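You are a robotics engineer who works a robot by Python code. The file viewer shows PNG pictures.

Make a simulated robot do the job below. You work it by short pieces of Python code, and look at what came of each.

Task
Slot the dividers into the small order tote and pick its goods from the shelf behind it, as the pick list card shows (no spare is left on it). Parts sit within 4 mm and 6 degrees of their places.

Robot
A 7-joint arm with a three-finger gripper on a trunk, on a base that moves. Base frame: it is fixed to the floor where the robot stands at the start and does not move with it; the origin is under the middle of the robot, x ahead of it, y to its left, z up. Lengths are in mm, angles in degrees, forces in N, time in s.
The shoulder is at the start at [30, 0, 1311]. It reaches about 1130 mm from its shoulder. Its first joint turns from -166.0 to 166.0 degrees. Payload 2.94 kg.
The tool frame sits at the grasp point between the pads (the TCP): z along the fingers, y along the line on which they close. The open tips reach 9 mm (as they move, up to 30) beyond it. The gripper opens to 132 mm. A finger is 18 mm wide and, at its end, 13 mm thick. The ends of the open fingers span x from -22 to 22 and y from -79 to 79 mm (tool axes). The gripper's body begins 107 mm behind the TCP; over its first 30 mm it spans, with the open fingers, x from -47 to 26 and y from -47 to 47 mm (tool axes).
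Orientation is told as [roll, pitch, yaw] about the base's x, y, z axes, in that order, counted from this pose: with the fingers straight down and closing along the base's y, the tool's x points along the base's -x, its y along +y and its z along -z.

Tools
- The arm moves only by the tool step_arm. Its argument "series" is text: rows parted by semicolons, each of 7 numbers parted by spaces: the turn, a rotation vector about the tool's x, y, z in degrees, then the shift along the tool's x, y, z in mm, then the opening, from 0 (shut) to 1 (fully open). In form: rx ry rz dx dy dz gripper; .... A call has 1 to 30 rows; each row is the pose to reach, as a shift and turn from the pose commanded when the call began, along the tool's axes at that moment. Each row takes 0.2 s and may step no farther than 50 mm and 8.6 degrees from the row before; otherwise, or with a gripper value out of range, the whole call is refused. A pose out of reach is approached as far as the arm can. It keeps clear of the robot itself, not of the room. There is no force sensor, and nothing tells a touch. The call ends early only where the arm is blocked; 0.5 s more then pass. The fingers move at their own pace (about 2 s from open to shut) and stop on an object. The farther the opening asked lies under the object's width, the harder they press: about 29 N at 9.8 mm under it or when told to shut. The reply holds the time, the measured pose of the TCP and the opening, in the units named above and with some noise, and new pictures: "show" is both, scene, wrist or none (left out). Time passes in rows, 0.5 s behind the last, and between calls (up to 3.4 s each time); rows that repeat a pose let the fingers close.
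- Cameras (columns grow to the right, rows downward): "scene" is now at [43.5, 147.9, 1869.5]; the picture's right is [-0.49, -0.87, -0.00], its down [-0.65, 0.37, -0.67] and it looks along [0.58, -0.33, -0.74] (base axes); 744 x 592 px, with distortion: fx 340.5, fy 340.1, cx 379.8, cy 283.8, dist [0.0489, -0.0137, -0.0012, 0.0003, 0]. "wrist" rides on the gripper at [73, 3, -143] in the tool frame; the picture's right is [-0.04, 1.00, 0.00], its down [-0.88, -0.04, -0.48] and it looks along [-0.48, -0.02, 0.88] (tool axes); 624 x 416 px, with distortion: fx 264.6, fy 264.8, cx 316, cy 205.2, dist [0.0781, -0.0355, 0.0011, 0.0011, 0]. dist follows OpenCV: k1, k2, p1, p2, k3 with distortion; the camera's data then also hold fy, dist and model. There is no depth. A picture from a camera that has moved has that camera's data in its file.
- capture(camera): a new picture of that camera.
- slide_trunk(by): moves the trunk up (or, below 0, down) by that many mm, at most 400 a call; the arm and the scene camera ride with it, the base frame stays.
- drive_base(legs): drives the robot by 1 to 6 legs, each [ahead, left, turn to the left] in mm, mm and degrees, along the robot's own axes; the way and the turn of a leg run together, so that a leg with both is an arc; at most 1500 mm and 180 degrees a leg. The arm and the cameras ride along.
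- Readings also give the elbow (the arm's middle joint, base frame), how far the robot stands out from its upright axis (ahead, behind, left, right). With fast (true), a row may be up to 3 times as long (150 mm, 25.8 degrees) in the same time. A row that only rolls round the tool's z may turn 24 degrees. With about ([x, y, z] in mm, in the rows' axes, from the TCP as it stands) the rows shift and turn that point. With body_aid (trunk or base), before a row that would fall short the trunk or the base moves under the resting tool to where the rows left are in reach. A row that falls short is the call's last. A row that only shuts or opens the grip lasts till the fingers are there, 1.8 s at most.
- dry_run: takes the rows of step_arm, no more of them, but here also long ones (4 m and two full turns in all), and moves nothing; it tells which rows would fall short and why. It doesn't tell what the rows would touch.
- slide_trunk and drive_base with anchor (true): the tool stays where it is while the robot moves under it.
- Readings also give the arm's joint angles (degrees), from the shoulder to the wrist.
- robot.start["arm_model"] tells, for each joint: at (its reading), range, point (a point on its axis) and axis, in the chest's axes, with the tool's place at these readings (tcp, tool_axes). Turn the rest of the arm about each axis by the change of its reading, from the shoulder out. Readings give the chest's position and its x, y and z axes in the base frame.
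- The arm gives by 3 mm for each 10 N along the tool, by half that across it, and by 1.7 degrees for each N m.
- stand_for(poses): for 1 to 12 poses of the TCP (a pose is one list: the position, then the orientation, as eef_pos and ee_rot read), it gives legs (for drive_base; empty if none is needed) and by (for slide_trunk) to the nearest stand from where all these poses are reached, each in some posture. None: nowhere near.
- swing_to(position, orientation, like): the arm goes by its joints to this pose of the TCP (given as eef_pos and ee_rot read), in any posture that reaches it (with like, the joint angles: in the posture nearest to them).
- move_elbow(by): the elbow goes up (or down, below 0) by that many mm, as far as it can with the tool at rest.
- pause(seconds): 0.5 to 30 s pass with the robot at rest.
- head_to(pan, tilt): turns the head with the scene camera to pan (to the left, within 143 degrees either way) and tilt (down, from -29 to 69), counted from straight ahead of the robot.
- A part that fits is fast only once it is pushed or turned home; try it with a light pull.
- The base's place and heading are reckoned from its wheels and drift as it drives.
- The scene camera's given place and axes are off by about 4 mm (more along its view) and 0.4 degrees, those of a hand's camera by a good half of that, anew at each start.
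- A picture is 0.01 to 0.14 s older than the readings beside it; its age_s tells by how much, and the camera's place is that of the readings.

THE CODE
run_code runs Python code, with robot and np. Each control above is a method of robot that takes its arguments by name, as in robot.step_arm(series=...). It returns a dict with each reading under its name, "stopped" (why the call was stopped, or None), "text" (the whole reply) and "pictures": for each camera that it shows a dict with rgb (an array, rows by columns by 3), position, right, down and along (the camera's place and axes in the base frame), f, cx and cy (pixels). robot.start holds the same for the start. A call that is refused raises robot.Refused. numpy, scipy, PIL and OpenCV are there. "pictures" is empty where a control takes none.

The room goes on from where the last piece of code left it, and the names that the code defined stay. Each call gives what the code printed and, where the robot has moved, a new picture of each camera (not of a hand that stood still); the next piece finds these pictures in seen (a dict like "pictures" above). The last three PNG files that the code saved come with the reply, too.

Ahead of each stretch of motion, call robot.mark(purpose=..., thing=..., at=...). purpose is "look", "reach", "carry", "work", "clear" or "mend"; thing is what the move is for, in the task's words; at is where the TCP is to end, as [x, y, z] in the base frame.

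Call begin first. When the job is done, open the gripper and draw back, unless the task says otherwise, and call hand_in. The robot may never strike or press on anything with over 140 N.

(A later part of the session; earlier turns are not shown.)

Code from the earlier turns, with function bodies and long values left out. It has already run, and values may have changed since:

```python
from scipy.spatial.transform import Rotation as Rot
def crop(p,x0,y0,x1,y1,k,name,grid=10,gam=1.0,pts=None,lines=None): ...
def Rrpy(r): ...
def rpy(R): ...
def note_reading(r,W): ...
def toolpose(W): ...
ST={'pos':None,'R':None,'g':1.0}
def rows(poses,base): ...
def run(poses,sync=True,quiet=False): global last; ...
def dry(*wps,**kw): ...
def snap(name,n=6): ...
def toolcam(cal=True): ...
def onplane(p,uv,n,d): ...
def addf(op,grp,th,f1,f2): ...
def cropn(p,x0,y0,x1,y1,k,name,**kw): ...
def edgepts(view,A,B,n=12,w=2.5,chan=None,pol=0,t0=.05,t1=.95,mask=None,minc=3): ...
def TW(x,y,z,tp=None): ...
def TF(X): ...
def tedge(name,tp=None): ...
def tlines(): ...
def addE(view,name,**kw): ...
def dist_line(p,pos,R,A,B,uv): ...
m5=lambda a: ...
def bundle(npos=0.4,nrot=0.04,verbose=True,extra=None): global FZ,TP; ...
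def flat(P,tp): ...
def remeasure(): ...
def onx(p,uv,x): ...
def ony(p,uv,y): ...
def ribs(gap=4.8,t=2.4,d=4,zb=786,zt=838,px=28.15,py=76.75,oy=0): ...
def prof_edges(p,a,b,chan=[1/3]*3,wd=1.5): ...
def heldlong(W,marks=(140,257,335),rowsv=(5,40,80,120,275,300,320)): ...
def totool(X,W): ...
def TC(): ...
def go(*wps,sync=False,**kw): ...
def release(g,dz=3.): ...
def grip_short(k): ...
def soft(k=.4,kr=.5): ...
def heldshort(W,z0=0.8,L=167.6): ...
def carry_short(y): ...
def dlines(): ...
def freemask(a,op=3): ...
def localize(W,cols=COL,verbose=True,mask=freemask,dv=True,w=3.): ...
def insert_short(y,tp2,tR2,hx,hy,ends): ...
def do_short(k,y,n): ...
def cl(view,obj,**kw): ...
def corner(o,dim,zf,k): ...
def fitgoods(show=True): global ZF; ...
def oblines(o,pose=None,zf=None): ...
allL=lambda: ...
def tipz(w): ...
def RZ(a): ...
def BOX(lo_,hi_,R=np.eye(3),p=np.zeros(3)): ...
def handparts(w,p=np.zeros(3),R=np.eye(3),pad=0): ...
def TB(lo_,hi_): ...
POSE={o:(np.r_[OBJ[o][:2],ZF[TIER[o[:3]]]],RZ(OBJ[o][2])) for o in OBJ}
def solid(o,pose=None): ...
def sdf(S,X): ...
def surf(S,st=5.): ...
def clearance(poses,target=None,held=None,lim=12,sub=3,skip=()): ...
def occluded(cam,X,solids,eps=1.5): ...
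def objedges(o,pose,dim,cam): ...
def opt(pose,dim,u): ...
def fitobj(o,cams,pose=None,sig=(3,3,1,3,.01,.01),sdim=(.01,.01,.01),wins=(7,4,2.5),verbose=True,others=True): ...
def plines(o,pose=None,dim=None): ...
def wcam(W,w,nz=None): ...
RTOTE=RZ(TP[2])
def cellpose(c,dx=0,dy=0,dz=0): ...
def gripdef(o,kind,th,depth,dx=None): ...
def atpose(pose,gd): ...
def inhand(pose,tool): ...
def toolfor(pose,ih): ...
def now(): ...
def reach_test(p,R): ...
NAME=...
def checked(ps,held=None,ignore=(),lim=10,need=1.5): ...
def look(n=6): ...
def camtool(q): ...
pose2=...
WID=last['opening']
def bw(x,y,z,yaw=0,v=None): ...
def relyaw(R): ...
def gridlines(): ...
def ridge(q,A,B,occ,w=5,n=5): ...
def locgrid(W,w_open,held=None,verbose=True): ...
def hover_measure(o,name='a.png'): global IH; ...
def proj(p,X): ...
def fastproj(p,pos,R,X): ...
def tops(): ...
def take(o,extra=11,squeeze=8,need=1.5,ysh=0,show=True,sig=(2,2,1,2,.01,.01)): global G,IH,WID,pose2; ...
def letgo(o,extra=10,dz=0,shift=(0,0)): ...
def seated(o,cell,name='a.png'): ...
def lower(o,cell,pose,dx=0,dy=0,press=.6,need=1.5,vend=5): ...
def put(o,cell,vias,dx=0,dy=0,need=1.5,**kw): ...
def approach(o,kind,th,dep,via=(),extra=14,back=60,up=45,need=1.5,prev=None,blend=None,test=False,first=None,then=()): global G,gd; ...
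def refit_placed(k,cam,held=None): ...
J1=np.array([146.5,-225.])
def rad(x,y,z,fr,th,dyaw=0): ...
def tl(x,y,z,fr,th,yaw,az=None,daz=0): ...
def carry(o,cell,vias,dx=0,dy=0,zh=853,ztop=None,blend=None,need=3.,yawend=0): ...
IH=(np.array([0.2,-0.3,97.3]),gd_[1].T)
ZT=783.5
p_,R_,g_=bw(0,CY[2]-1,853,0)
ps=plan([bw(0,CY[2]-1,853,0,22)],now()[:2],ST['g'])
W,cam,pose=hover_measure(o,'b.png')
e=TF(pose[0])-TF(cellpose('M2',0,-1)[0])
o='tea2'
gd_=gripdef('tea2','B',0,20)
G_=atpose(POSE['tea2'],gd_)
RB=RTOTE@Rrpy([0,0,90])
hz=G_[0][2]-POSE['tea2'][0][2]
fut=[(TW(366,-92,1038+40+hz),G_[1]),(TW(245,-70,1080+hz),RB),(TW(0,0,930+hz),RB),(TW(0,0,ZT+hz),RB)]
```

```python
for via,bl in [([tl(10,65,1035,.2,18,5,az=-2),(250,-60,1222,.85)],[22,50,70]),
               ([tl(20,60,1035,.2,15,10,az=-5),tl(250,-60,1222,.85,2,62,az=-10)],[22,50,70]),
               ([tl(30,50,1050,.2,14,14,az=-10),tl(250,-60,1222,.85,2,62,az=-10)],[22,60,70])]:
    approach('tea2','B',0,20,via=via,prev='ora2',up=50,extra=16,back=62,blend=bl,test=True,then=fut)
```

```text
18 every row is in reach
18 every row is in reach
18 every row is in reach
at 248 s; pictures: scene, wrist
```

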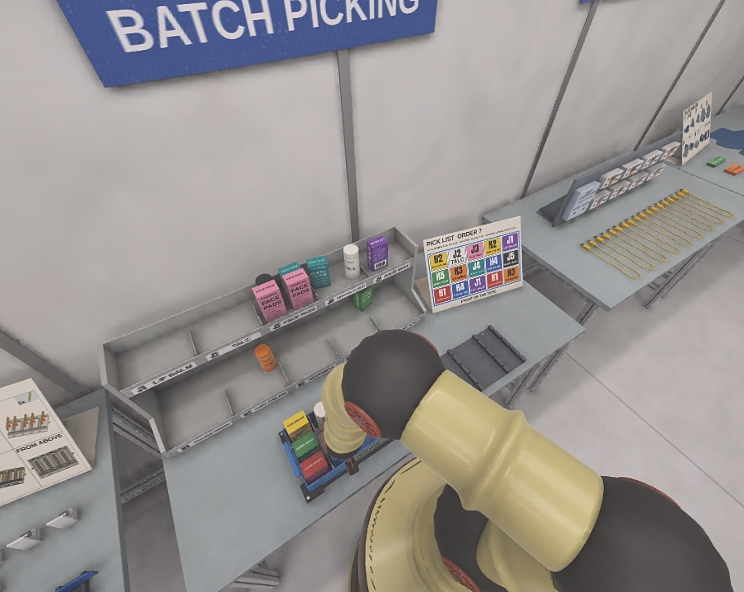

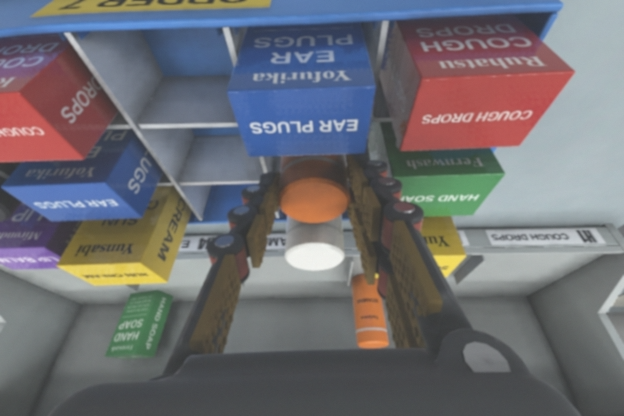

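```python
letgo('ora2',dz=1.2,extra=5)
o='tea2'
ok=approach('tea2','B',0,20,via=[tl(30,50,1050,.2,14,14,az=-10),tl(250,-60,1222,.85,2,62,az=-10)],prev='ora2',up=50,extra=16,back=62,blend=[22,60,70],then=fut)
print(ok)
if ok:
    W=look(); cam=wcam(W,W['open']); pose,dim=fitobj(o,[cam],sig=(3,3,1.5,3,.01,.01),sdim=(.7,.7,.7))
    crop(cam[0],100,0,540,300,2,'b.png',lines=plines(o,pose,dim),grid=20); print(TF(pose[0]),relyaw(pose[1]))
```

```text
open 51.2
18 rows; clearance {('fing_mid', 'grn1'): (0.4, 0.0), ('fing_tip', 'grn1'): (7.6, 0.0), ('fing_mid', 'red1'): (8.5, 0.0), ('fing_mid', 'blu1'): (8.5, 0.0)}
NOT MOVED every row is in reach
False
at 249 s; pictures: scene, wrist
```

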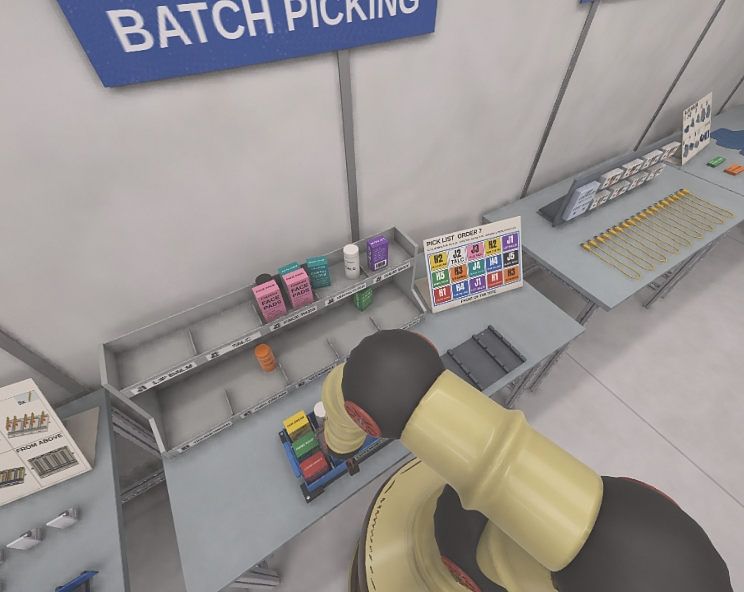

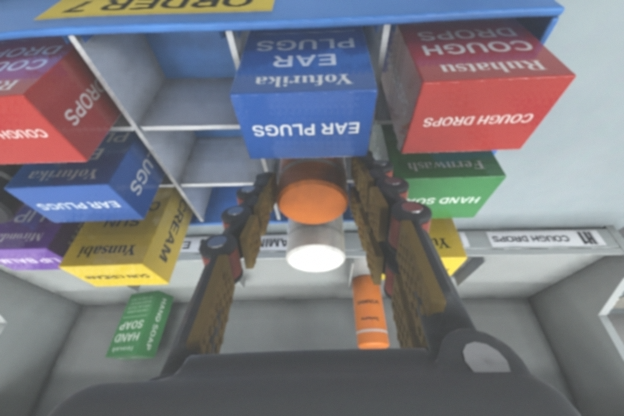

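```python
p,R,g=now(); d=-R[:,2]*.35+np.array([0,0,.65]); d/=d[2]
for h in [0,2,5,10,15,20,30,40]:
    print(h, clearance([(p+d*h+ST['off']*np.array([1,1,0]),R,g)],lim=8))
print(ST['off'])
W=look(); crop(W,230,130,450,300,4,'a.png',grid=20)
```

```text
0 {('fing_mid', 'grn1'): (0.4, 0.0), ('thumb_tip', 'ora2'): (1.6, 0.0), ('fing_tip', 'ora2'): (3.3, 0.0), ('thumb_mid', 'ora2'): (4.6, 0.0), ('fing_mid', 'ora2'): (5.7, 0.0), ('fing_tip', 'grn1'): (7.6, 0.0)}
2 {('fing_mid', 'grn1'): (0.4, 0.0), ('thumb_tip', 'ora2'): (1.6, 0.0), ('fing_tip', 'ora2'): (3.3, 0.0), ('thumb_mid', 'ora2'): (6.1, 0.0), ('fing_mid', 'ora2'): (7.0, 0.0), ('fing_tip', 'grn1'): (7.6, 0.0)}
5 {('fing_mid', 'grn1'): (0.6, 0.0), ('thumb_tip', 'ora2'): (1.7, 0.0), ('fing_tip', 'ora2'): (3.3, 0.0), ('fing_tip', 'grn1'): (7.7, 0.0)}
10 {('thumb_tip', 'ora2'): (1.7, 0.0), ('fing_tip', 'ora2'): (3.3, 0.0), ('fing_mid', 'grn1'): (5.5, 0.0), ('fing_tip', 'grn1'): (7.7, 0.0)}
15 {('thumb_tip', 'ora2'): (1.7, 0.0), ('fing_tip', 'ora2'): (3.3, 0.0), ('fing_tip', 'grn1'): (7.8, 0.0)}
20 {('thumb_tip', 'ora2'): (2.6, 0.0), ('fing_tip', 'ora2'): (3.8, 0.0), ('fing_tip', 'grn1'): (7.8, 0.0)}
30 {}
40 {}
[0.65 0.52 0.09]
at 249 s; pictures: a.png
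```

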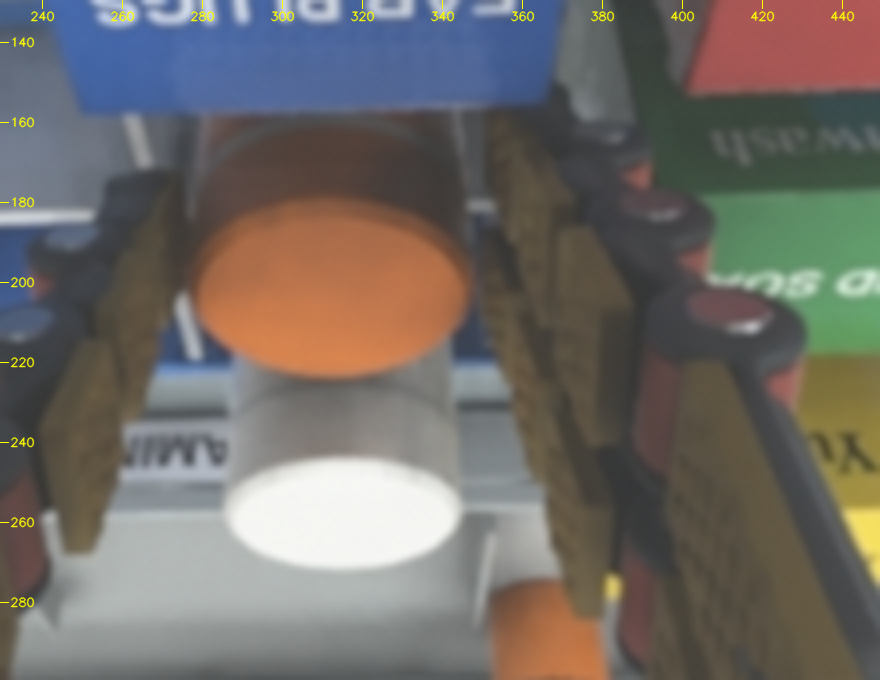

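```python
o='tea2'
ok=approach('tea2','B',0,20,via=[tl(30,50,1050,.2,14,14,az=-10),tl(250,-60,1222,.85,2,62,az=-10)],prev='ora2',up=50,extra=16,back=62,blend=[22,60,70],then=fut,need=.3)
print(ok)
if ok:
    W=look(); cam=wcam(W,W['open']); pose,dim=fitobj(o,[cam],sig=(3,3,1.5,3,.01,.01),sdim=(.7,.7,.7))
    crop(cam[0],100,0,540,300,2,'b.png',lines=plines(o,pose,dim),grid=20); print(TF(pose[0]),relyaw(pose[1]))
```

```text
18 rows; clearance {('fing_mid', 'grn1'): (0.4, 0.0), ('fing_tip', 'grn1'): (7.6, 0.0), ('fing_mid', 'red1'): (8.5, 0.0), ('fing_mid', 'blu1'): (8.5, 0.0)}
t 255.1 stop None pos [ 900.33 -275.34 1208.91] rpy [-0.03 -0.01 75.69] err [-0.64 -0.65 -2.33] [ 0.   -0.03 -0.02] open 52.3 q [3.8, 52.6, -14.9, 73.9, 0.1, 68.0, -79.4] chest [123.5, -227.8, 1309.7]
True
tea2 shift [ 2.46 -1.32 -0.31  1.39 -0.   -0.  ] sd [0.21 0.47 1.27 0.57 0.01 0.01] dim [ 59.63  37.29 102.32] n 49 BR7:0.0 DR7:-0.1 FR7:-0.2 TB7:-0.0 TF7:0.2 TL7:-0.0 TRc7:0.1
[ 372.3   -93.97 1037.91] -15.98065766921695
at 255 s; pictures: scene, wrist, b.png
```

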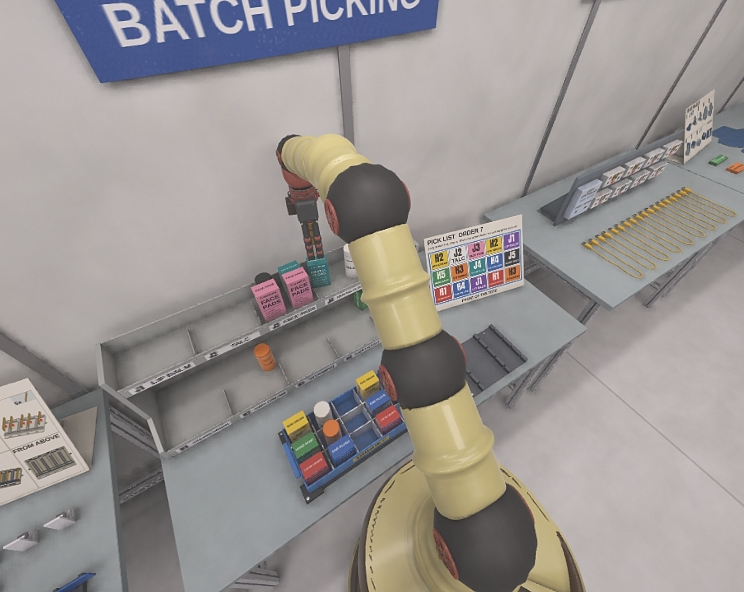

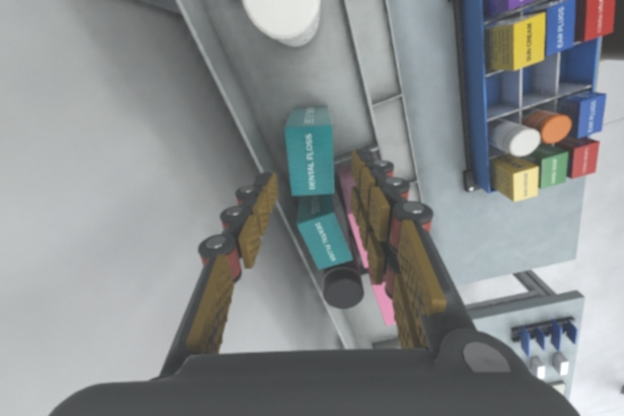

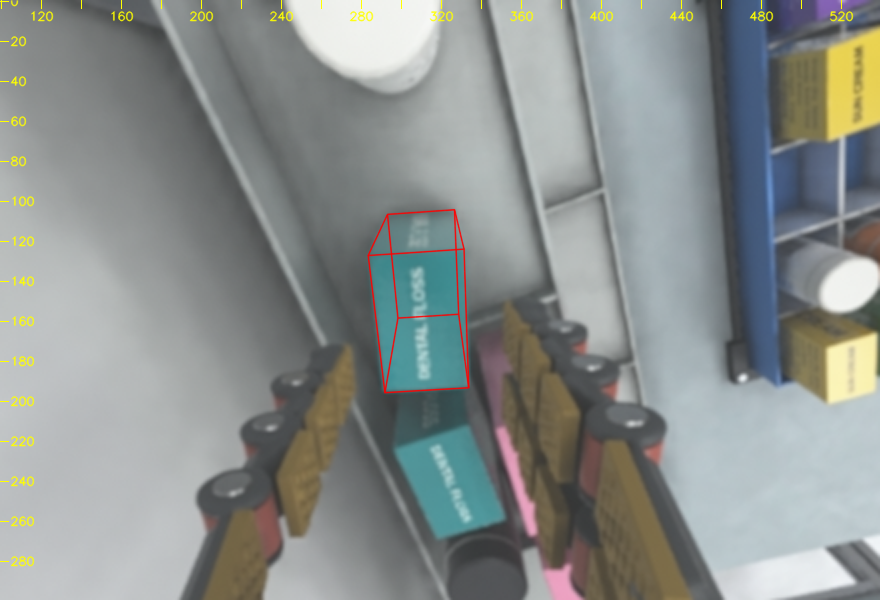

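```python
print(take('tea2',extra=12,sig=(3,3,1.5,3,.01,.01)))
```

```text
tea2 shift [ 2.47 -1.31 -0.33  1.4  -0.   -0.  ] sd [0.22 0.47 1.26 0.58 0.01 0.01] dim [ 59.62  37.28 102.31] n 49 BR7:0.0 DR7:-0.1 FR7:-0.2 TB7:-0.0 TF7:0.1 TL7:-0.0 TRc7:0.1
5 rows; clearance {}
t 258.2 stop None pos [ 902.96 -278.73 1150.22] rpy [ 0.18 -0.03 77.22] err [-0.08 -2.16  1.32] [0.07 0.17 0.11] open 37.3 q [4.0, 54.7, -12.2, 75.0, 0.1, 62.3, -81.1] chest [123.5, -227.8, 1309.7]
tea2 shift [ 0.63 -0.08  0.16  0.36 -0.06 -0.11] sd [0.29 0.43 0.81 0.62 0.24 0.34] dim [ 60.08  36.91 102.5 ] n 39 BR7:0.1 DR7:-0.2 FR7:-0.2 TB4:0.0 TL7:0.2 TRc7:-0.1
width 37.3 in hand [ -1.87  -0.78 112.17] planned [ -0.     0.   111.02]
True
at 258 s; pictures: scene, wrist, b.png, a.png
```

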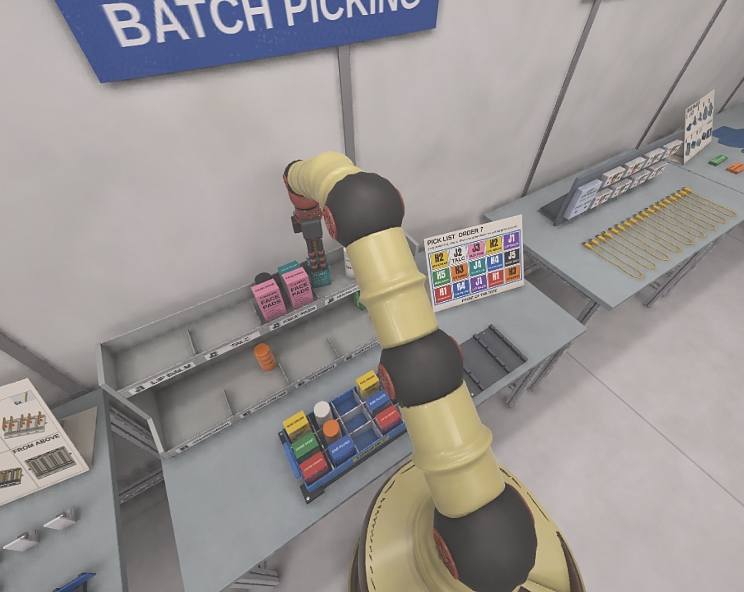

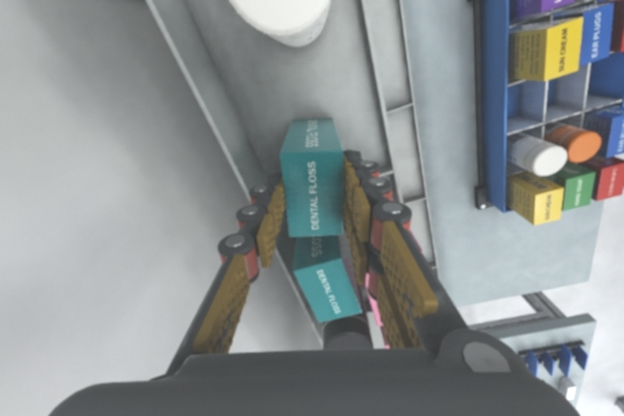

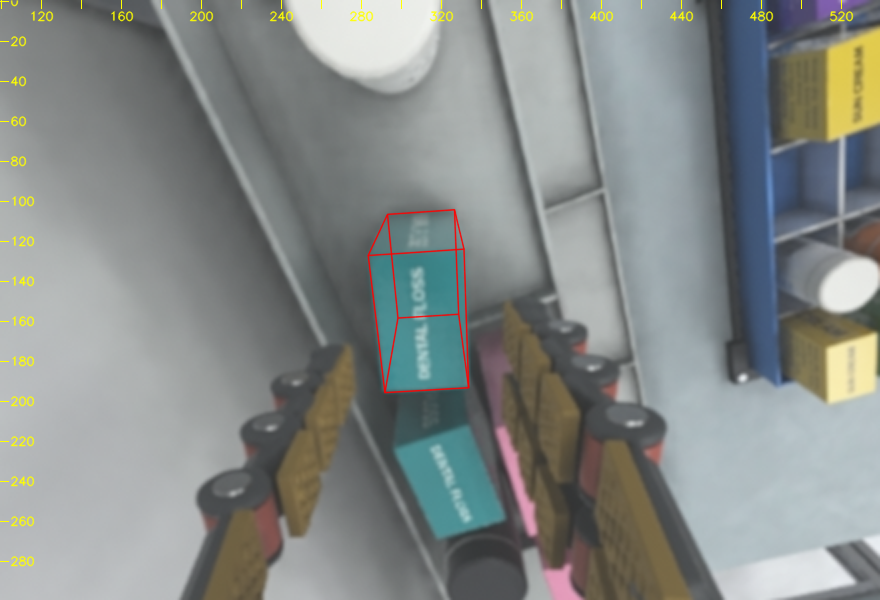

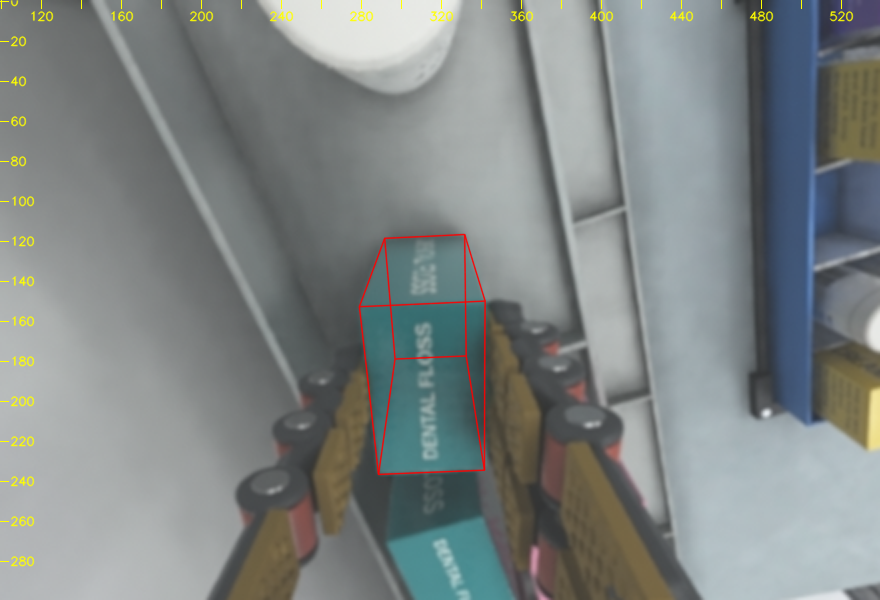

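```python
print(put('tea2','M3',lambda s,y0,tx,ty,z:[(s[0]-4,s[1]-1,s[2]+36,y0,24),(245,s[1]+4,1078,y0*.4),(70,-14,948,0)],dx=0,dy=0,ztop=922,blend=[16,45,30,22]))
```

```text
18 rows; clearance {('HELD', 'sepu1'): (5.4, 0.0)}
t 262.5 stop None pos [ 525.61 -206.28  966.59] rpy [ 0.55  0.14 92.95] err [-0.49 -1.46  1.41] [-0.25  0.25  0.11] open 37.3 q [-3.2, 28.6, 14.3, 130.5, -0.5, 6.7, -88.9] chest [121.2, -227.2, 1309.9]
locgrid nz [ 0.44  0.03 -1.19 -0.03  0.   -0.02] lines 11 rms 0.59
tea2 shift [ 0.07 -0.09 -0.32  0.61 -0.04  2.51] sd [0.31 0.36 0.71 0.63 0.23 0.6 ] dim [ 60.01  36.97 102.46] n 39 BR7:-0.7 DR7:0.0 FR7:0.7 TB4:0.1 TL7:-0.0 TRc7:0.1
tool [ -0.33  -3.54 965.36] cmd [ -0.22  -2.05 965.17] | pack bottom [ -5.04  -2.19 852.98] rot [-0.28  2.78  0.69]
clearance {}
t 264.6 stop None pos [ 525.36 -202.2   895.62] rpy [-2.38 -0.36 92.42] err [-0.26  1.07  0.43] [-0.06  0.1   0.27] open 37.3 q [-3.3, 18.5, 47.7, 109.5, 14.2, 1.6, -103.0] chest [121.1, -227.2, 1309.9]
locgrid nz [ 0.56 -1.03 -0.71 -0.04  0.01  0.  ] lines 9 rms 0.46
SEATED tea2 offset [ 0.79  1.73 -0.99] rot [ 0.16 -0.22  0.62]
True
at 265 s; pictures: scene, wrist, b.png, a.png
```

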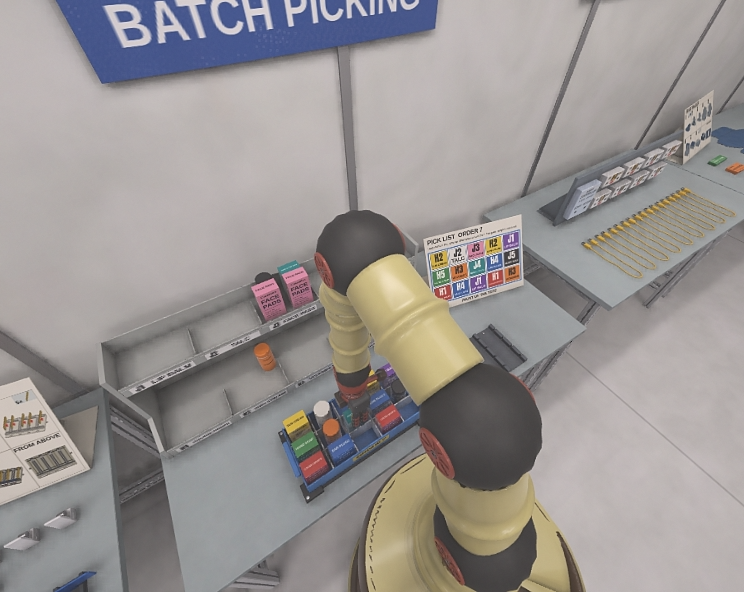

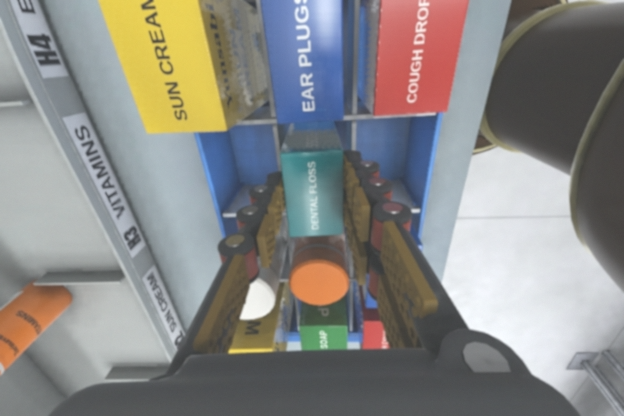

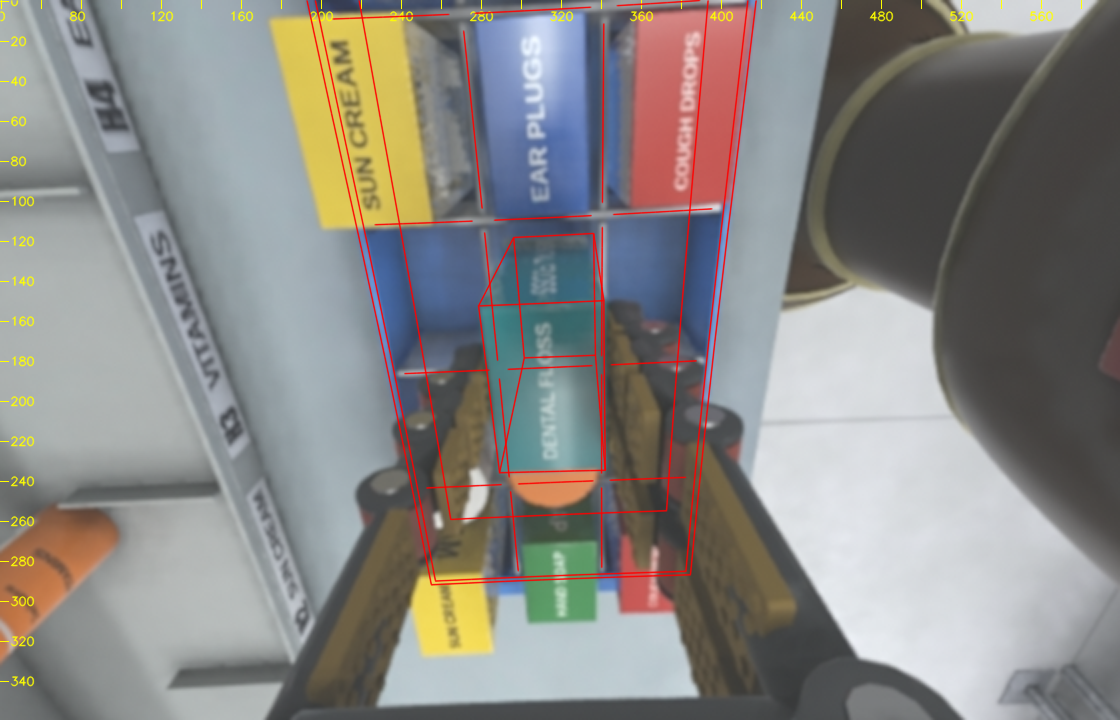

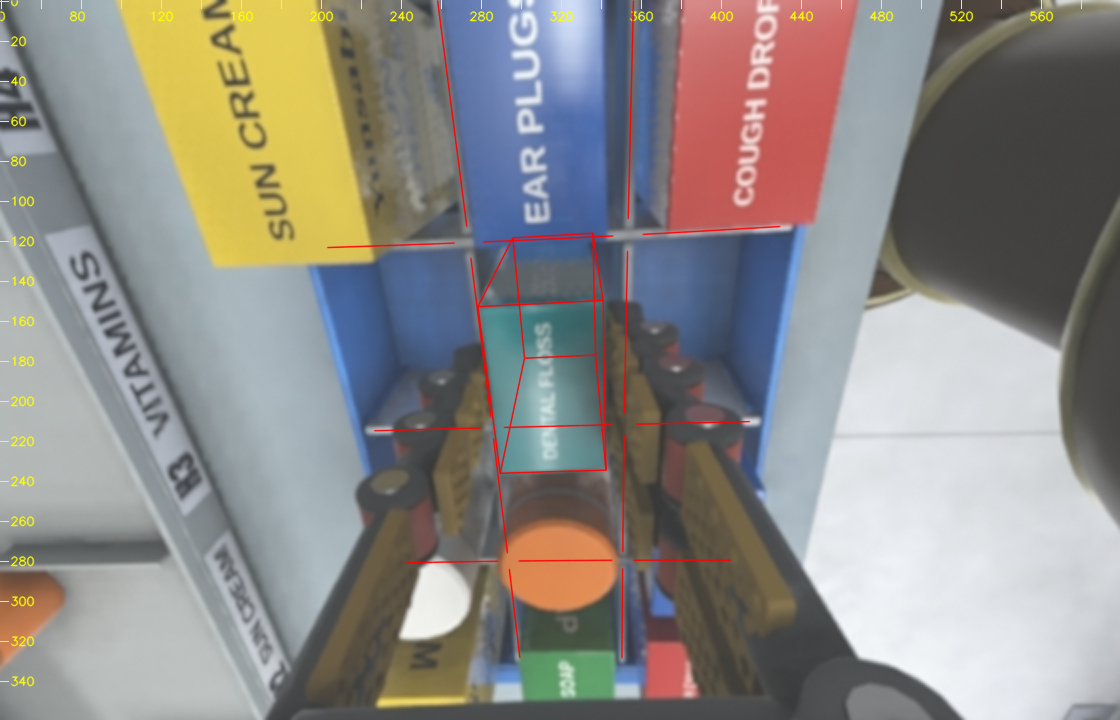

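```python
W=look(); nz=locgrid(W,WID,(o,IH)); cam=wcam(W,WID,nz); p,R=camtool(cam[0])
IHbad=IH
print(IH[0], Rot.from_matrix(IH[1]).as_euler('xyz',degrees=True))
# in-hand pose as measured at the grip
Rg=RTOTE@Rrpy([0,0,0])
Rtool_grip=Rrpy([0.18,-0.03,77.22])
IH0=(np.array([-1.87,-0.78,112.17]), Rtool_grip.T@pose2[1])
print(IH0[0], Rot.from_matrix(IH0[1]).as_euler('xyz',degrees=True))
poseA=(p+R@IH0[0],R@IH0[1]); poseB=(p+R@IH[0],R@IH[1])
for q in (poseA,poseB): print(TF(q[0]),Rot.from_matrix(RTOTE.T@q[1]).as_euler('xyz',degrees=True))
crop(cam[0],260,100,370,250,7,'a.png',lines=plines(o,poseA),grid=10)
crop(cam[0],260,100,370,250,7,'b.png',grid=10)
```

```text
locgrid nz [ 0.57 -1.02 -0.76 -0.04  0.02 -0.  ] lines 9 rms 0.46
[ -1.67   3.63 112.42] [179.88  -2.22 -90.85]
[ -1.87  -0.78 112.17] [179.91   0.29 -90.26]
[  5.08   1.9  782.78] [ 0.22 -2.65 -0.43]
[  0.68   1.75 782.35] [ 0.17 -0.14  0.18]
at 265 s; pictures: a.png, b.png
```

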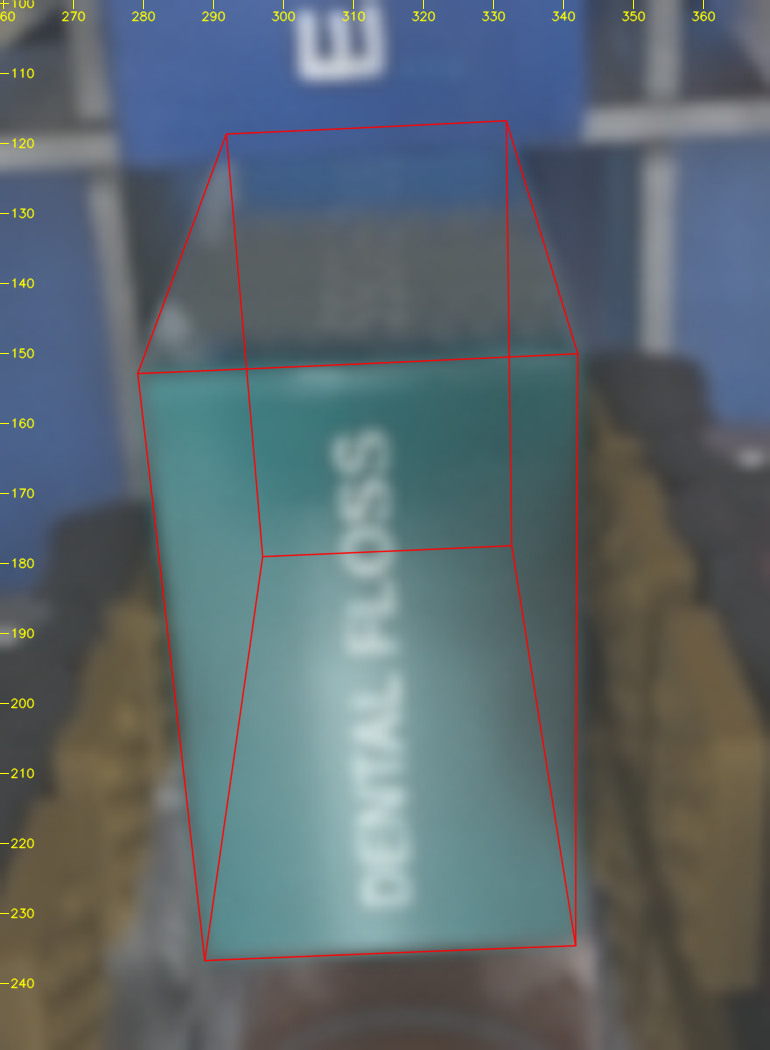

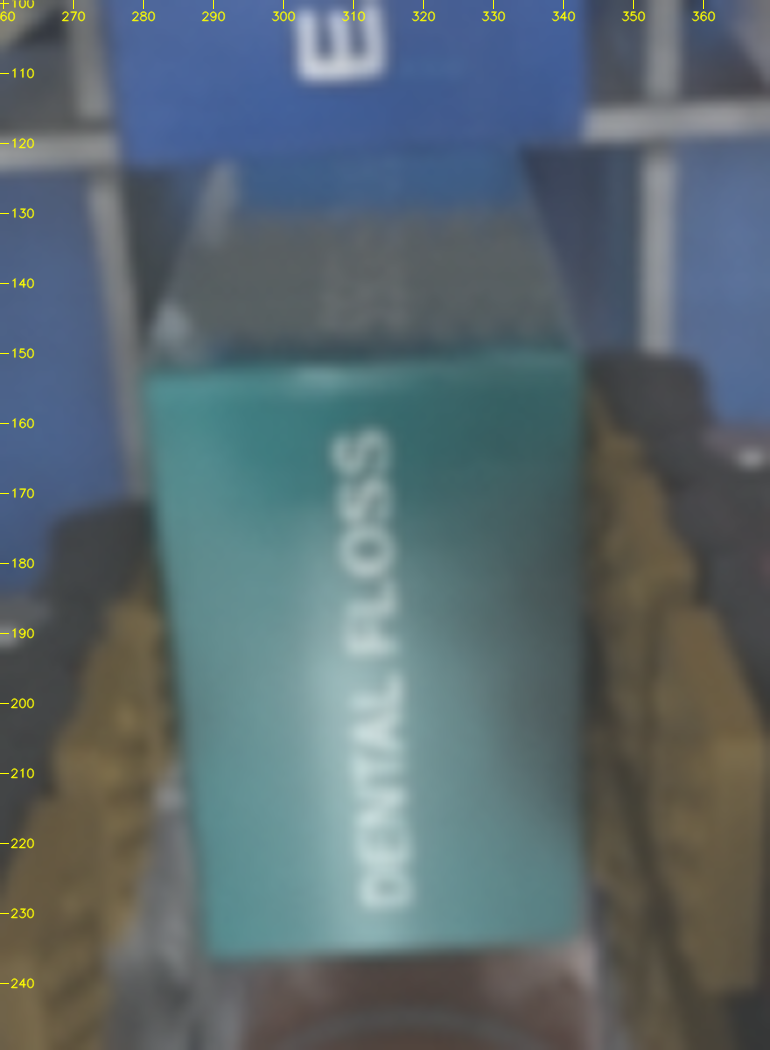

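```python
IH=(IH0[0]+np.array([0,.3,0]),IH0[1]); pose=(p+R@IH[0],R@IH[1])
tgt=cellpose('M3',0,-.3); dR=tgt[1]@pose[1].T; P=tgt[0]+dR@(ST['pos']-pose[0]); P[2]=ST['pos'][2]-.3; Rn=dR@ST['R']
print(TF(ST['pos']),TF(P))
ps=[(ST['pos']+[0,0,3],ST['R'],ST['g']),(P+[0,0,3],Rn,ST['g']),(P,Rn,ST['g'])]
print(robot.dry_run(series=rows(ps,now()[:2]))['text'])
robot.mark(purpose='mend',thing=NAME['tea'],at=P.round().tolist())
run(ps,sync=False)
W=look(); nz=locgrid(W,WID,(o,IH)); cam=wcam(W,WID,nz); p,R=camtool(cam[0]); pose=(p+R@IH[0],R@IH[1])
print(TF(pose[0]),Rot.from_matrix(RTOTE.T@pose[1]).as_euler('xyz',degrees=True))
crop(cam[0],200,80,430,280,4,'a.png',lines=plines(o,pose)+gridlines(),grid=10)
```

```text
[ -0.62  -0.47 895.2 ] [ -0.18  -2.28 894.9 ]
every row is in reach
t 266.0 stop None pos [ 528.32 -204.41  896.21] rpy [ 0.29 -0.03 92.57] err [2.16 0.64 1.32] [-0.15  0.12  0.  ] open 37.3 q [-3.2, 25.7, 37.4, 113.9, 3.7, 3.0, -92.9] chest [121.5, -227.1, 1309.9]
locgrid nz [-1.32 -0.7  -1.71 -0.03  0.08  0.07] lines 11 rms 0.45
[  0.15  -0.58 782.29] [-0.09  0.08 -0.19]
at 266 s; pictures: scene, wrist, a.png
```

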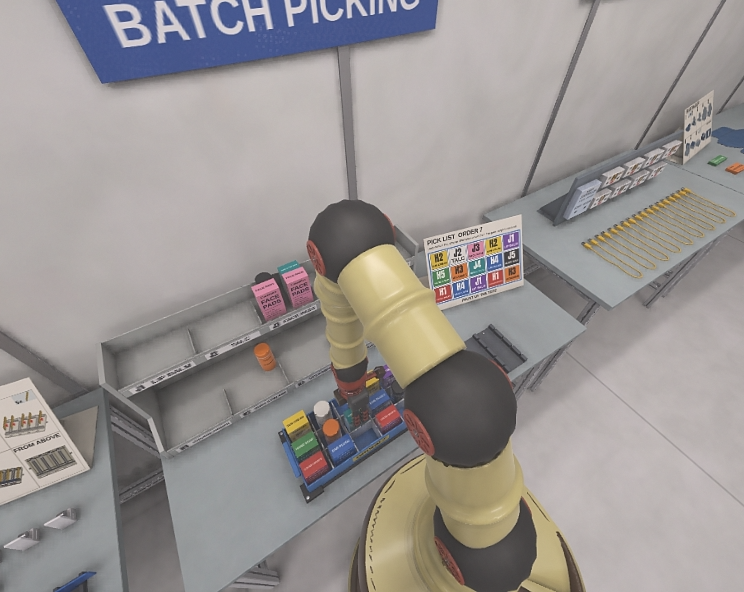

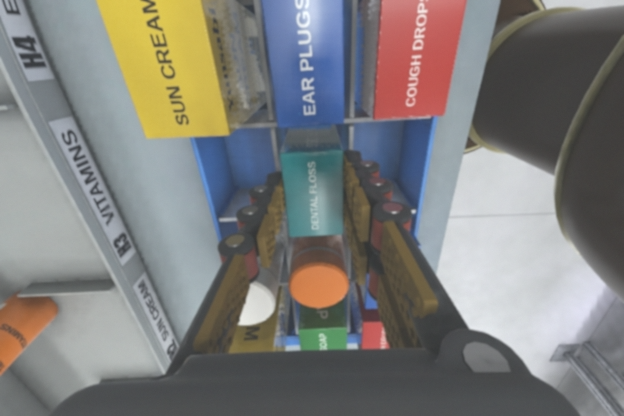

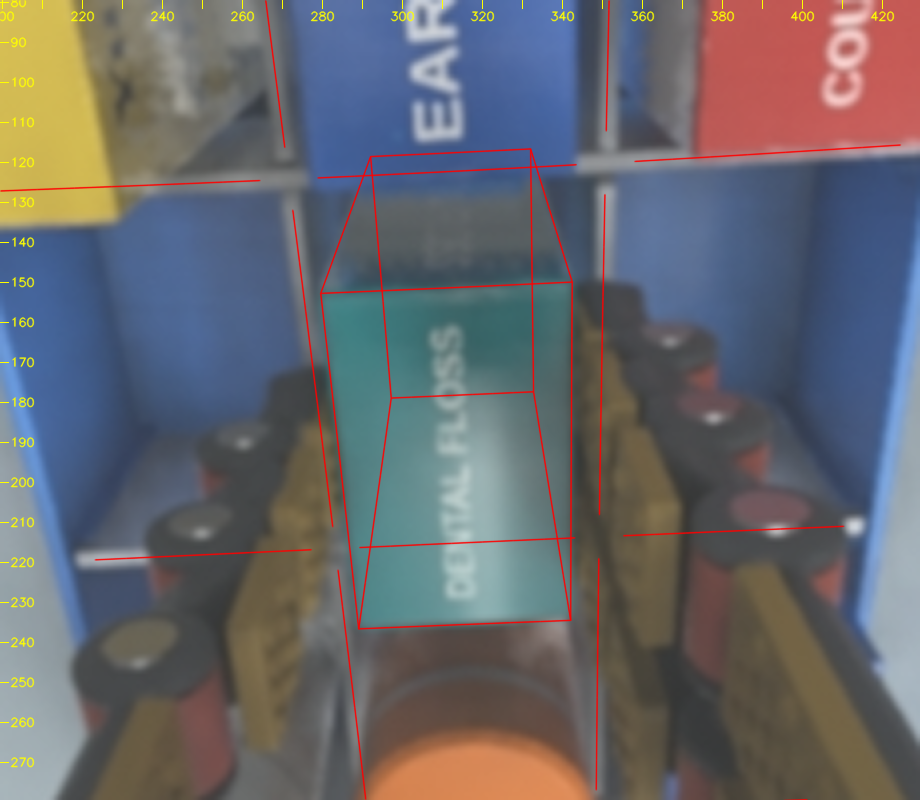

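```python
POSE['tea2']=(np.r_[pose[0][:2],ZT],RZ(np.degrees(np.arctan2(pose[1][1,0],pose[1][0,0])))); ST['off']=p-ST['pos']; print(ST['off'])
HSIG=(.7,1,1,.7,2,.35)
def hover_measure(o,name='a.png'):
    global IH
    W=look(); nz=locgrid(W,WID,(o,IH)); cam=wcam(W,WID,nz); p,R=camtool(cam[0])
    pose,_=fitobj(o,[cam],pose=(p+R@IH[0],R@IH[1]),sig=HSIG,sdim=(.3,.3,.3)); IH=inhand(pose,(p,R))
    print('tool',TF(p),'cmd',TF(ST['pos']),'| pack bottom',TF(pose[0]),'rot',Rot.from_matrix(RTOTE.T@pose[1]).as_euler('xyz',degrees=True))
    crop(cam[0],40,0,600,360,2,name,lines=plines(o,pose)+gridlines()+tlines(),grid=20)
    return W,cam,pose
gd_=gripdef('pnk1','B',0,15); G_=atpose(POSE['pnk1'],gd_); hz=G_[0][2]-POSE['pnk1'][0][2]
fut=[(TW(329,78,1038+40+hz),G_[1]),(TW(245,60,1080+hz),RB),(TW(58,0,930+hz),RB),(TW(58,0,ZT+hz),RB)]
via=[(205,55,1215,.8)]
if approach('pnk1','B',0,15,via=via,prev='tea2',up=50,extra=16,back=62,blend=[20,90],test=True,then=fut):
    letgo('tea2',dz=1,extra=10)
    o='pnk1'
    ok=approach('pnk1','B',0,15,via=via,prev='tea2',up=50,extra=16,back=62,blend=[20,90],then=fut)
    if ok:
        W=look(); cam=wcam(W,W['open']); pose,dim=fitobj(o,[cam],sig=(3,3,1.5,3,.01,.01),sdim=(.7,.7,.7))
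        crop(cam[0],100,0,540,300,2,'b.png',lines=plines(o,pose,dim),grid=20); print(TF(pose[0]),relyaw(pose[1]))
```

```text
[ 0.56 -0.14 -0.44]
16 every row is in reach
open 47.6
16 rows; clearance {}
t 271.5 stop None pos [ 854.35 -106.45 1229.8 ] rpy [-0.13  0.16 91.58] err [-0.22  0.51  0.04] [-0.15 -0.14  0.07] open 56.8 q [-9.6, 36.0, 6.5, 70.7, 0.0, 66.3, -81.8] chest [122.4, -227.4, 1310.4]
pnk1 shift [ 4.66 -1.31 -0.27  1.56  0.   -0.  ] sd [0.21 0.44 1.25 0.53 0.01 0.01] dim [ 63.41  41.92 115.85] n 49 BR7:-0.2 DR7:0.4 FR7:0.2 TB7:-0.0 TF7:0.0 TL7:-0.1 TRc7:-0.0
[ 337.66   76.57 1037.78] -0.016090251915174658
at 272 s; pictures: scene, wrist, b.png
```

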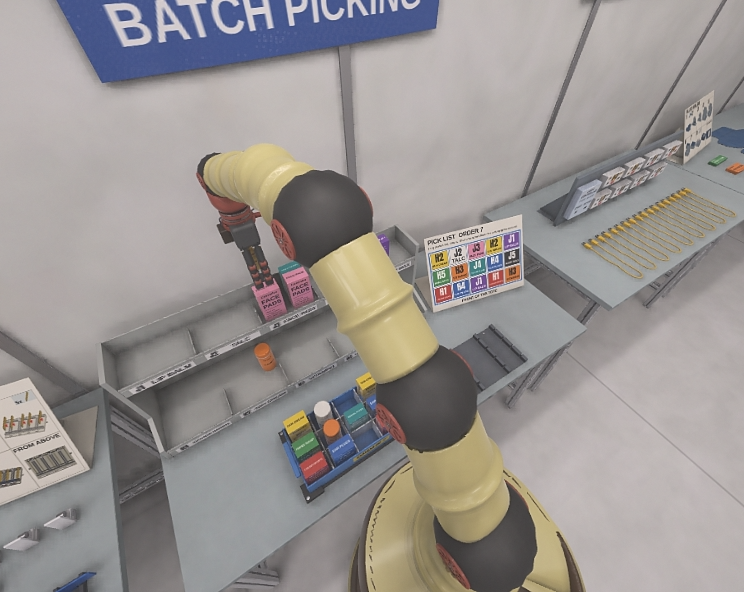

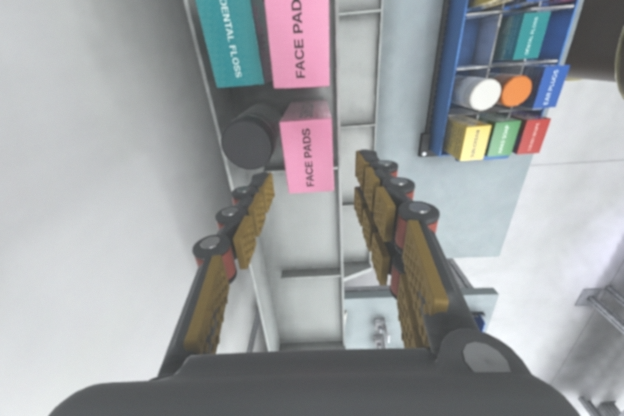

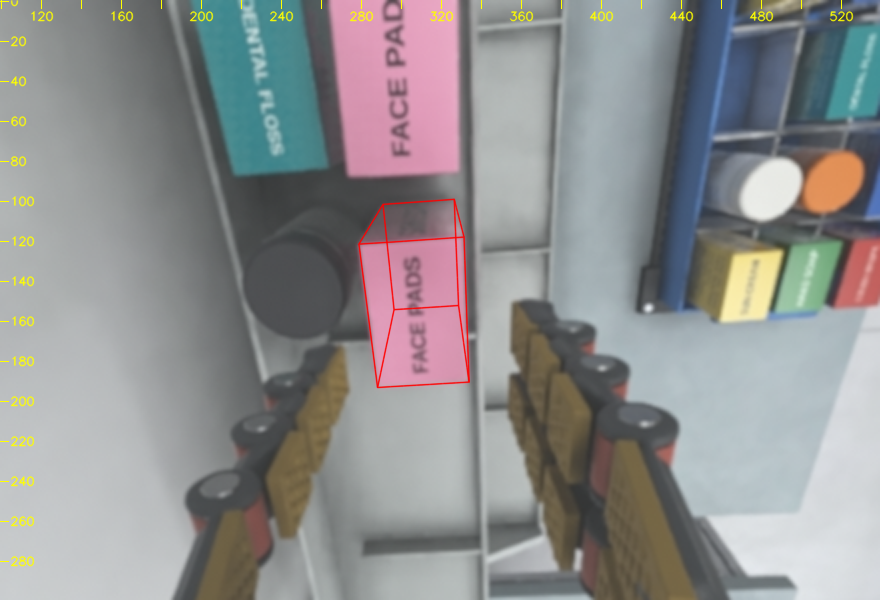

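```python
pb,db=fitobj('blk1',[cam],sig=(4,4,1,.01,.01,.01),sdim=(.3,.3,1)); print(TF(pb[0]),db)
print(take('pnk1',extra=11,sig=(3,3,1.5,3,.01,.01)))
```

```text
blk1 shift [-1.31 -0.34  0.27 -0.   -0.   -0.  ] sd [0.55 0.46 0.95 0.01 0.01 0.01] dim [46.35 46.35 93.34] n 33 bot3:-0.2 side-17:0.4 side17:-0.5 top16:0.1
[ 394.3    67.06 1038.71] [46.35 46.35 93.34]
pnk1 shift [ 4.65 -1.32 -0.29  1.54  0.   -0.  ] sd [0.21 0.44 1.25 0.53 0.01 0.01] dim [ 63.37  41.92 115.86] n 49 BR7:-0.2 DR7:0.3 FR7:0.2 TB7:-0.0 TF7:-0.0 TL7:-0.1 TRc7:-0.0
5 rows; clearance {('thumb_tip', 'blk1'): (7.6, 5.0)}
t 274.1 stop None pos [ 858.88 -107.24 1167.55] rpy [ 0.02 -0.05 92.98] err [-0.37  0.92  0.08] [ 0.04  0.02 -0.08] open 41.5 q [-9.3, 38.5, 9.1, 71.5, 0.1, 60.6, -83.5] chest [122.6, -227.5, 1310.4]
pnk1 shift [-1.14  0.98  0.29  0.12 -0.81  0.44] sd [0.33 0.42 0.82 0.64 0.41 0.42] dim [ 63.61  42.02 116.18] n 31 BR6:-0.0 DR1:-0.6 FR5:1.0 TB4:-0.1 TF1:-1.0 TL7:0.0 TRc7:0.3
width 41.5 in hand [  1.71   1.68 129.47] planned [ -0.    0.  129.7]
True
at 274 s; pictures: scene, wrist, b.png, a.png
```

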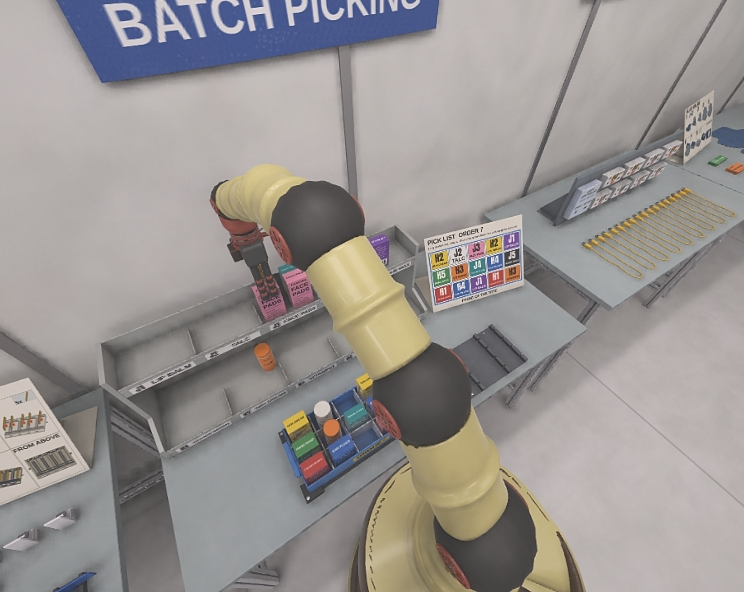

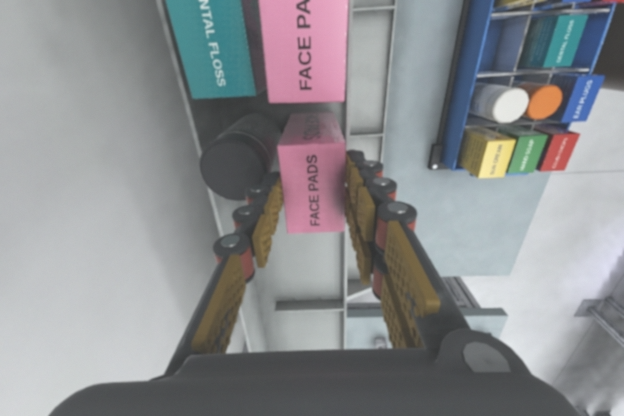

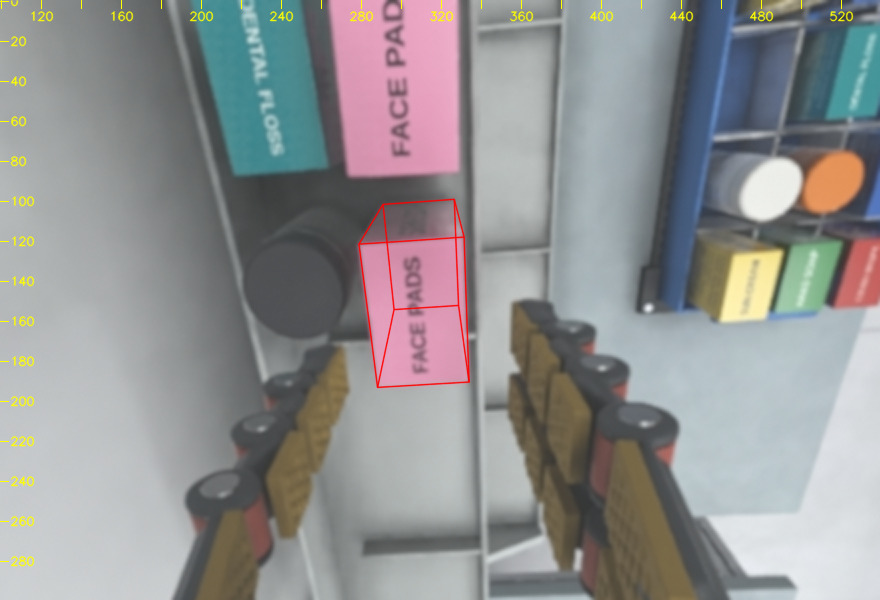

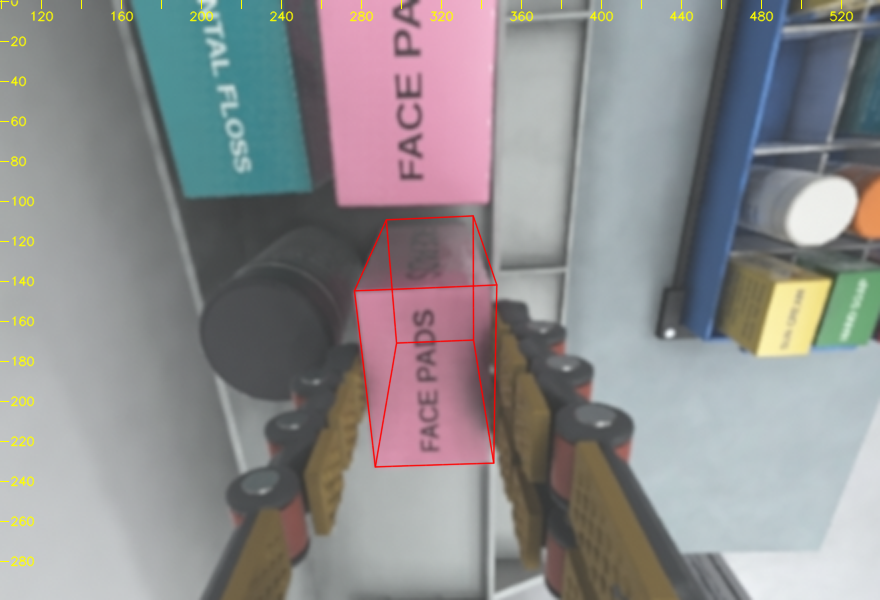

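```python
W=look(); cam=wcam(W,WID); p,R=camtool(cam[0])
q,dq=fitobj(o,[cam],pose=POSE[o],sig=(1,1,.7,1,.01,.01),sdim=(.3,.3,.3)); print(inhand(q,(p,R))[0],dq, inhand(POSE[o],(p,R))[0])
crop(cam[0],260,95,370,245,7,'a.png',lines=plines(o,q,dq),grid=10)
crop(cam[0],260,95,370,245,7,'b.png',grid=10)
```

```text
pnk1 shift [-0.4   1.56 -0.54  0.5   0.   -0.  ] sd [0.25 0.29 0.57 0.52 0.01 0.01] dim [ 63.47  41.71 116.04] n 40 BR7:0.1 DR7:0.8 FR7:-0.5 TB4:0.5 TF1:-0.2 TL7:-0.2 TRc7:-0.2
[ -0.52   0.04 130.32] [ 63.47  41.71 116.04] [  1.04  -0.36 129.78]
at 274 s; pictures: a.png, b.png
```

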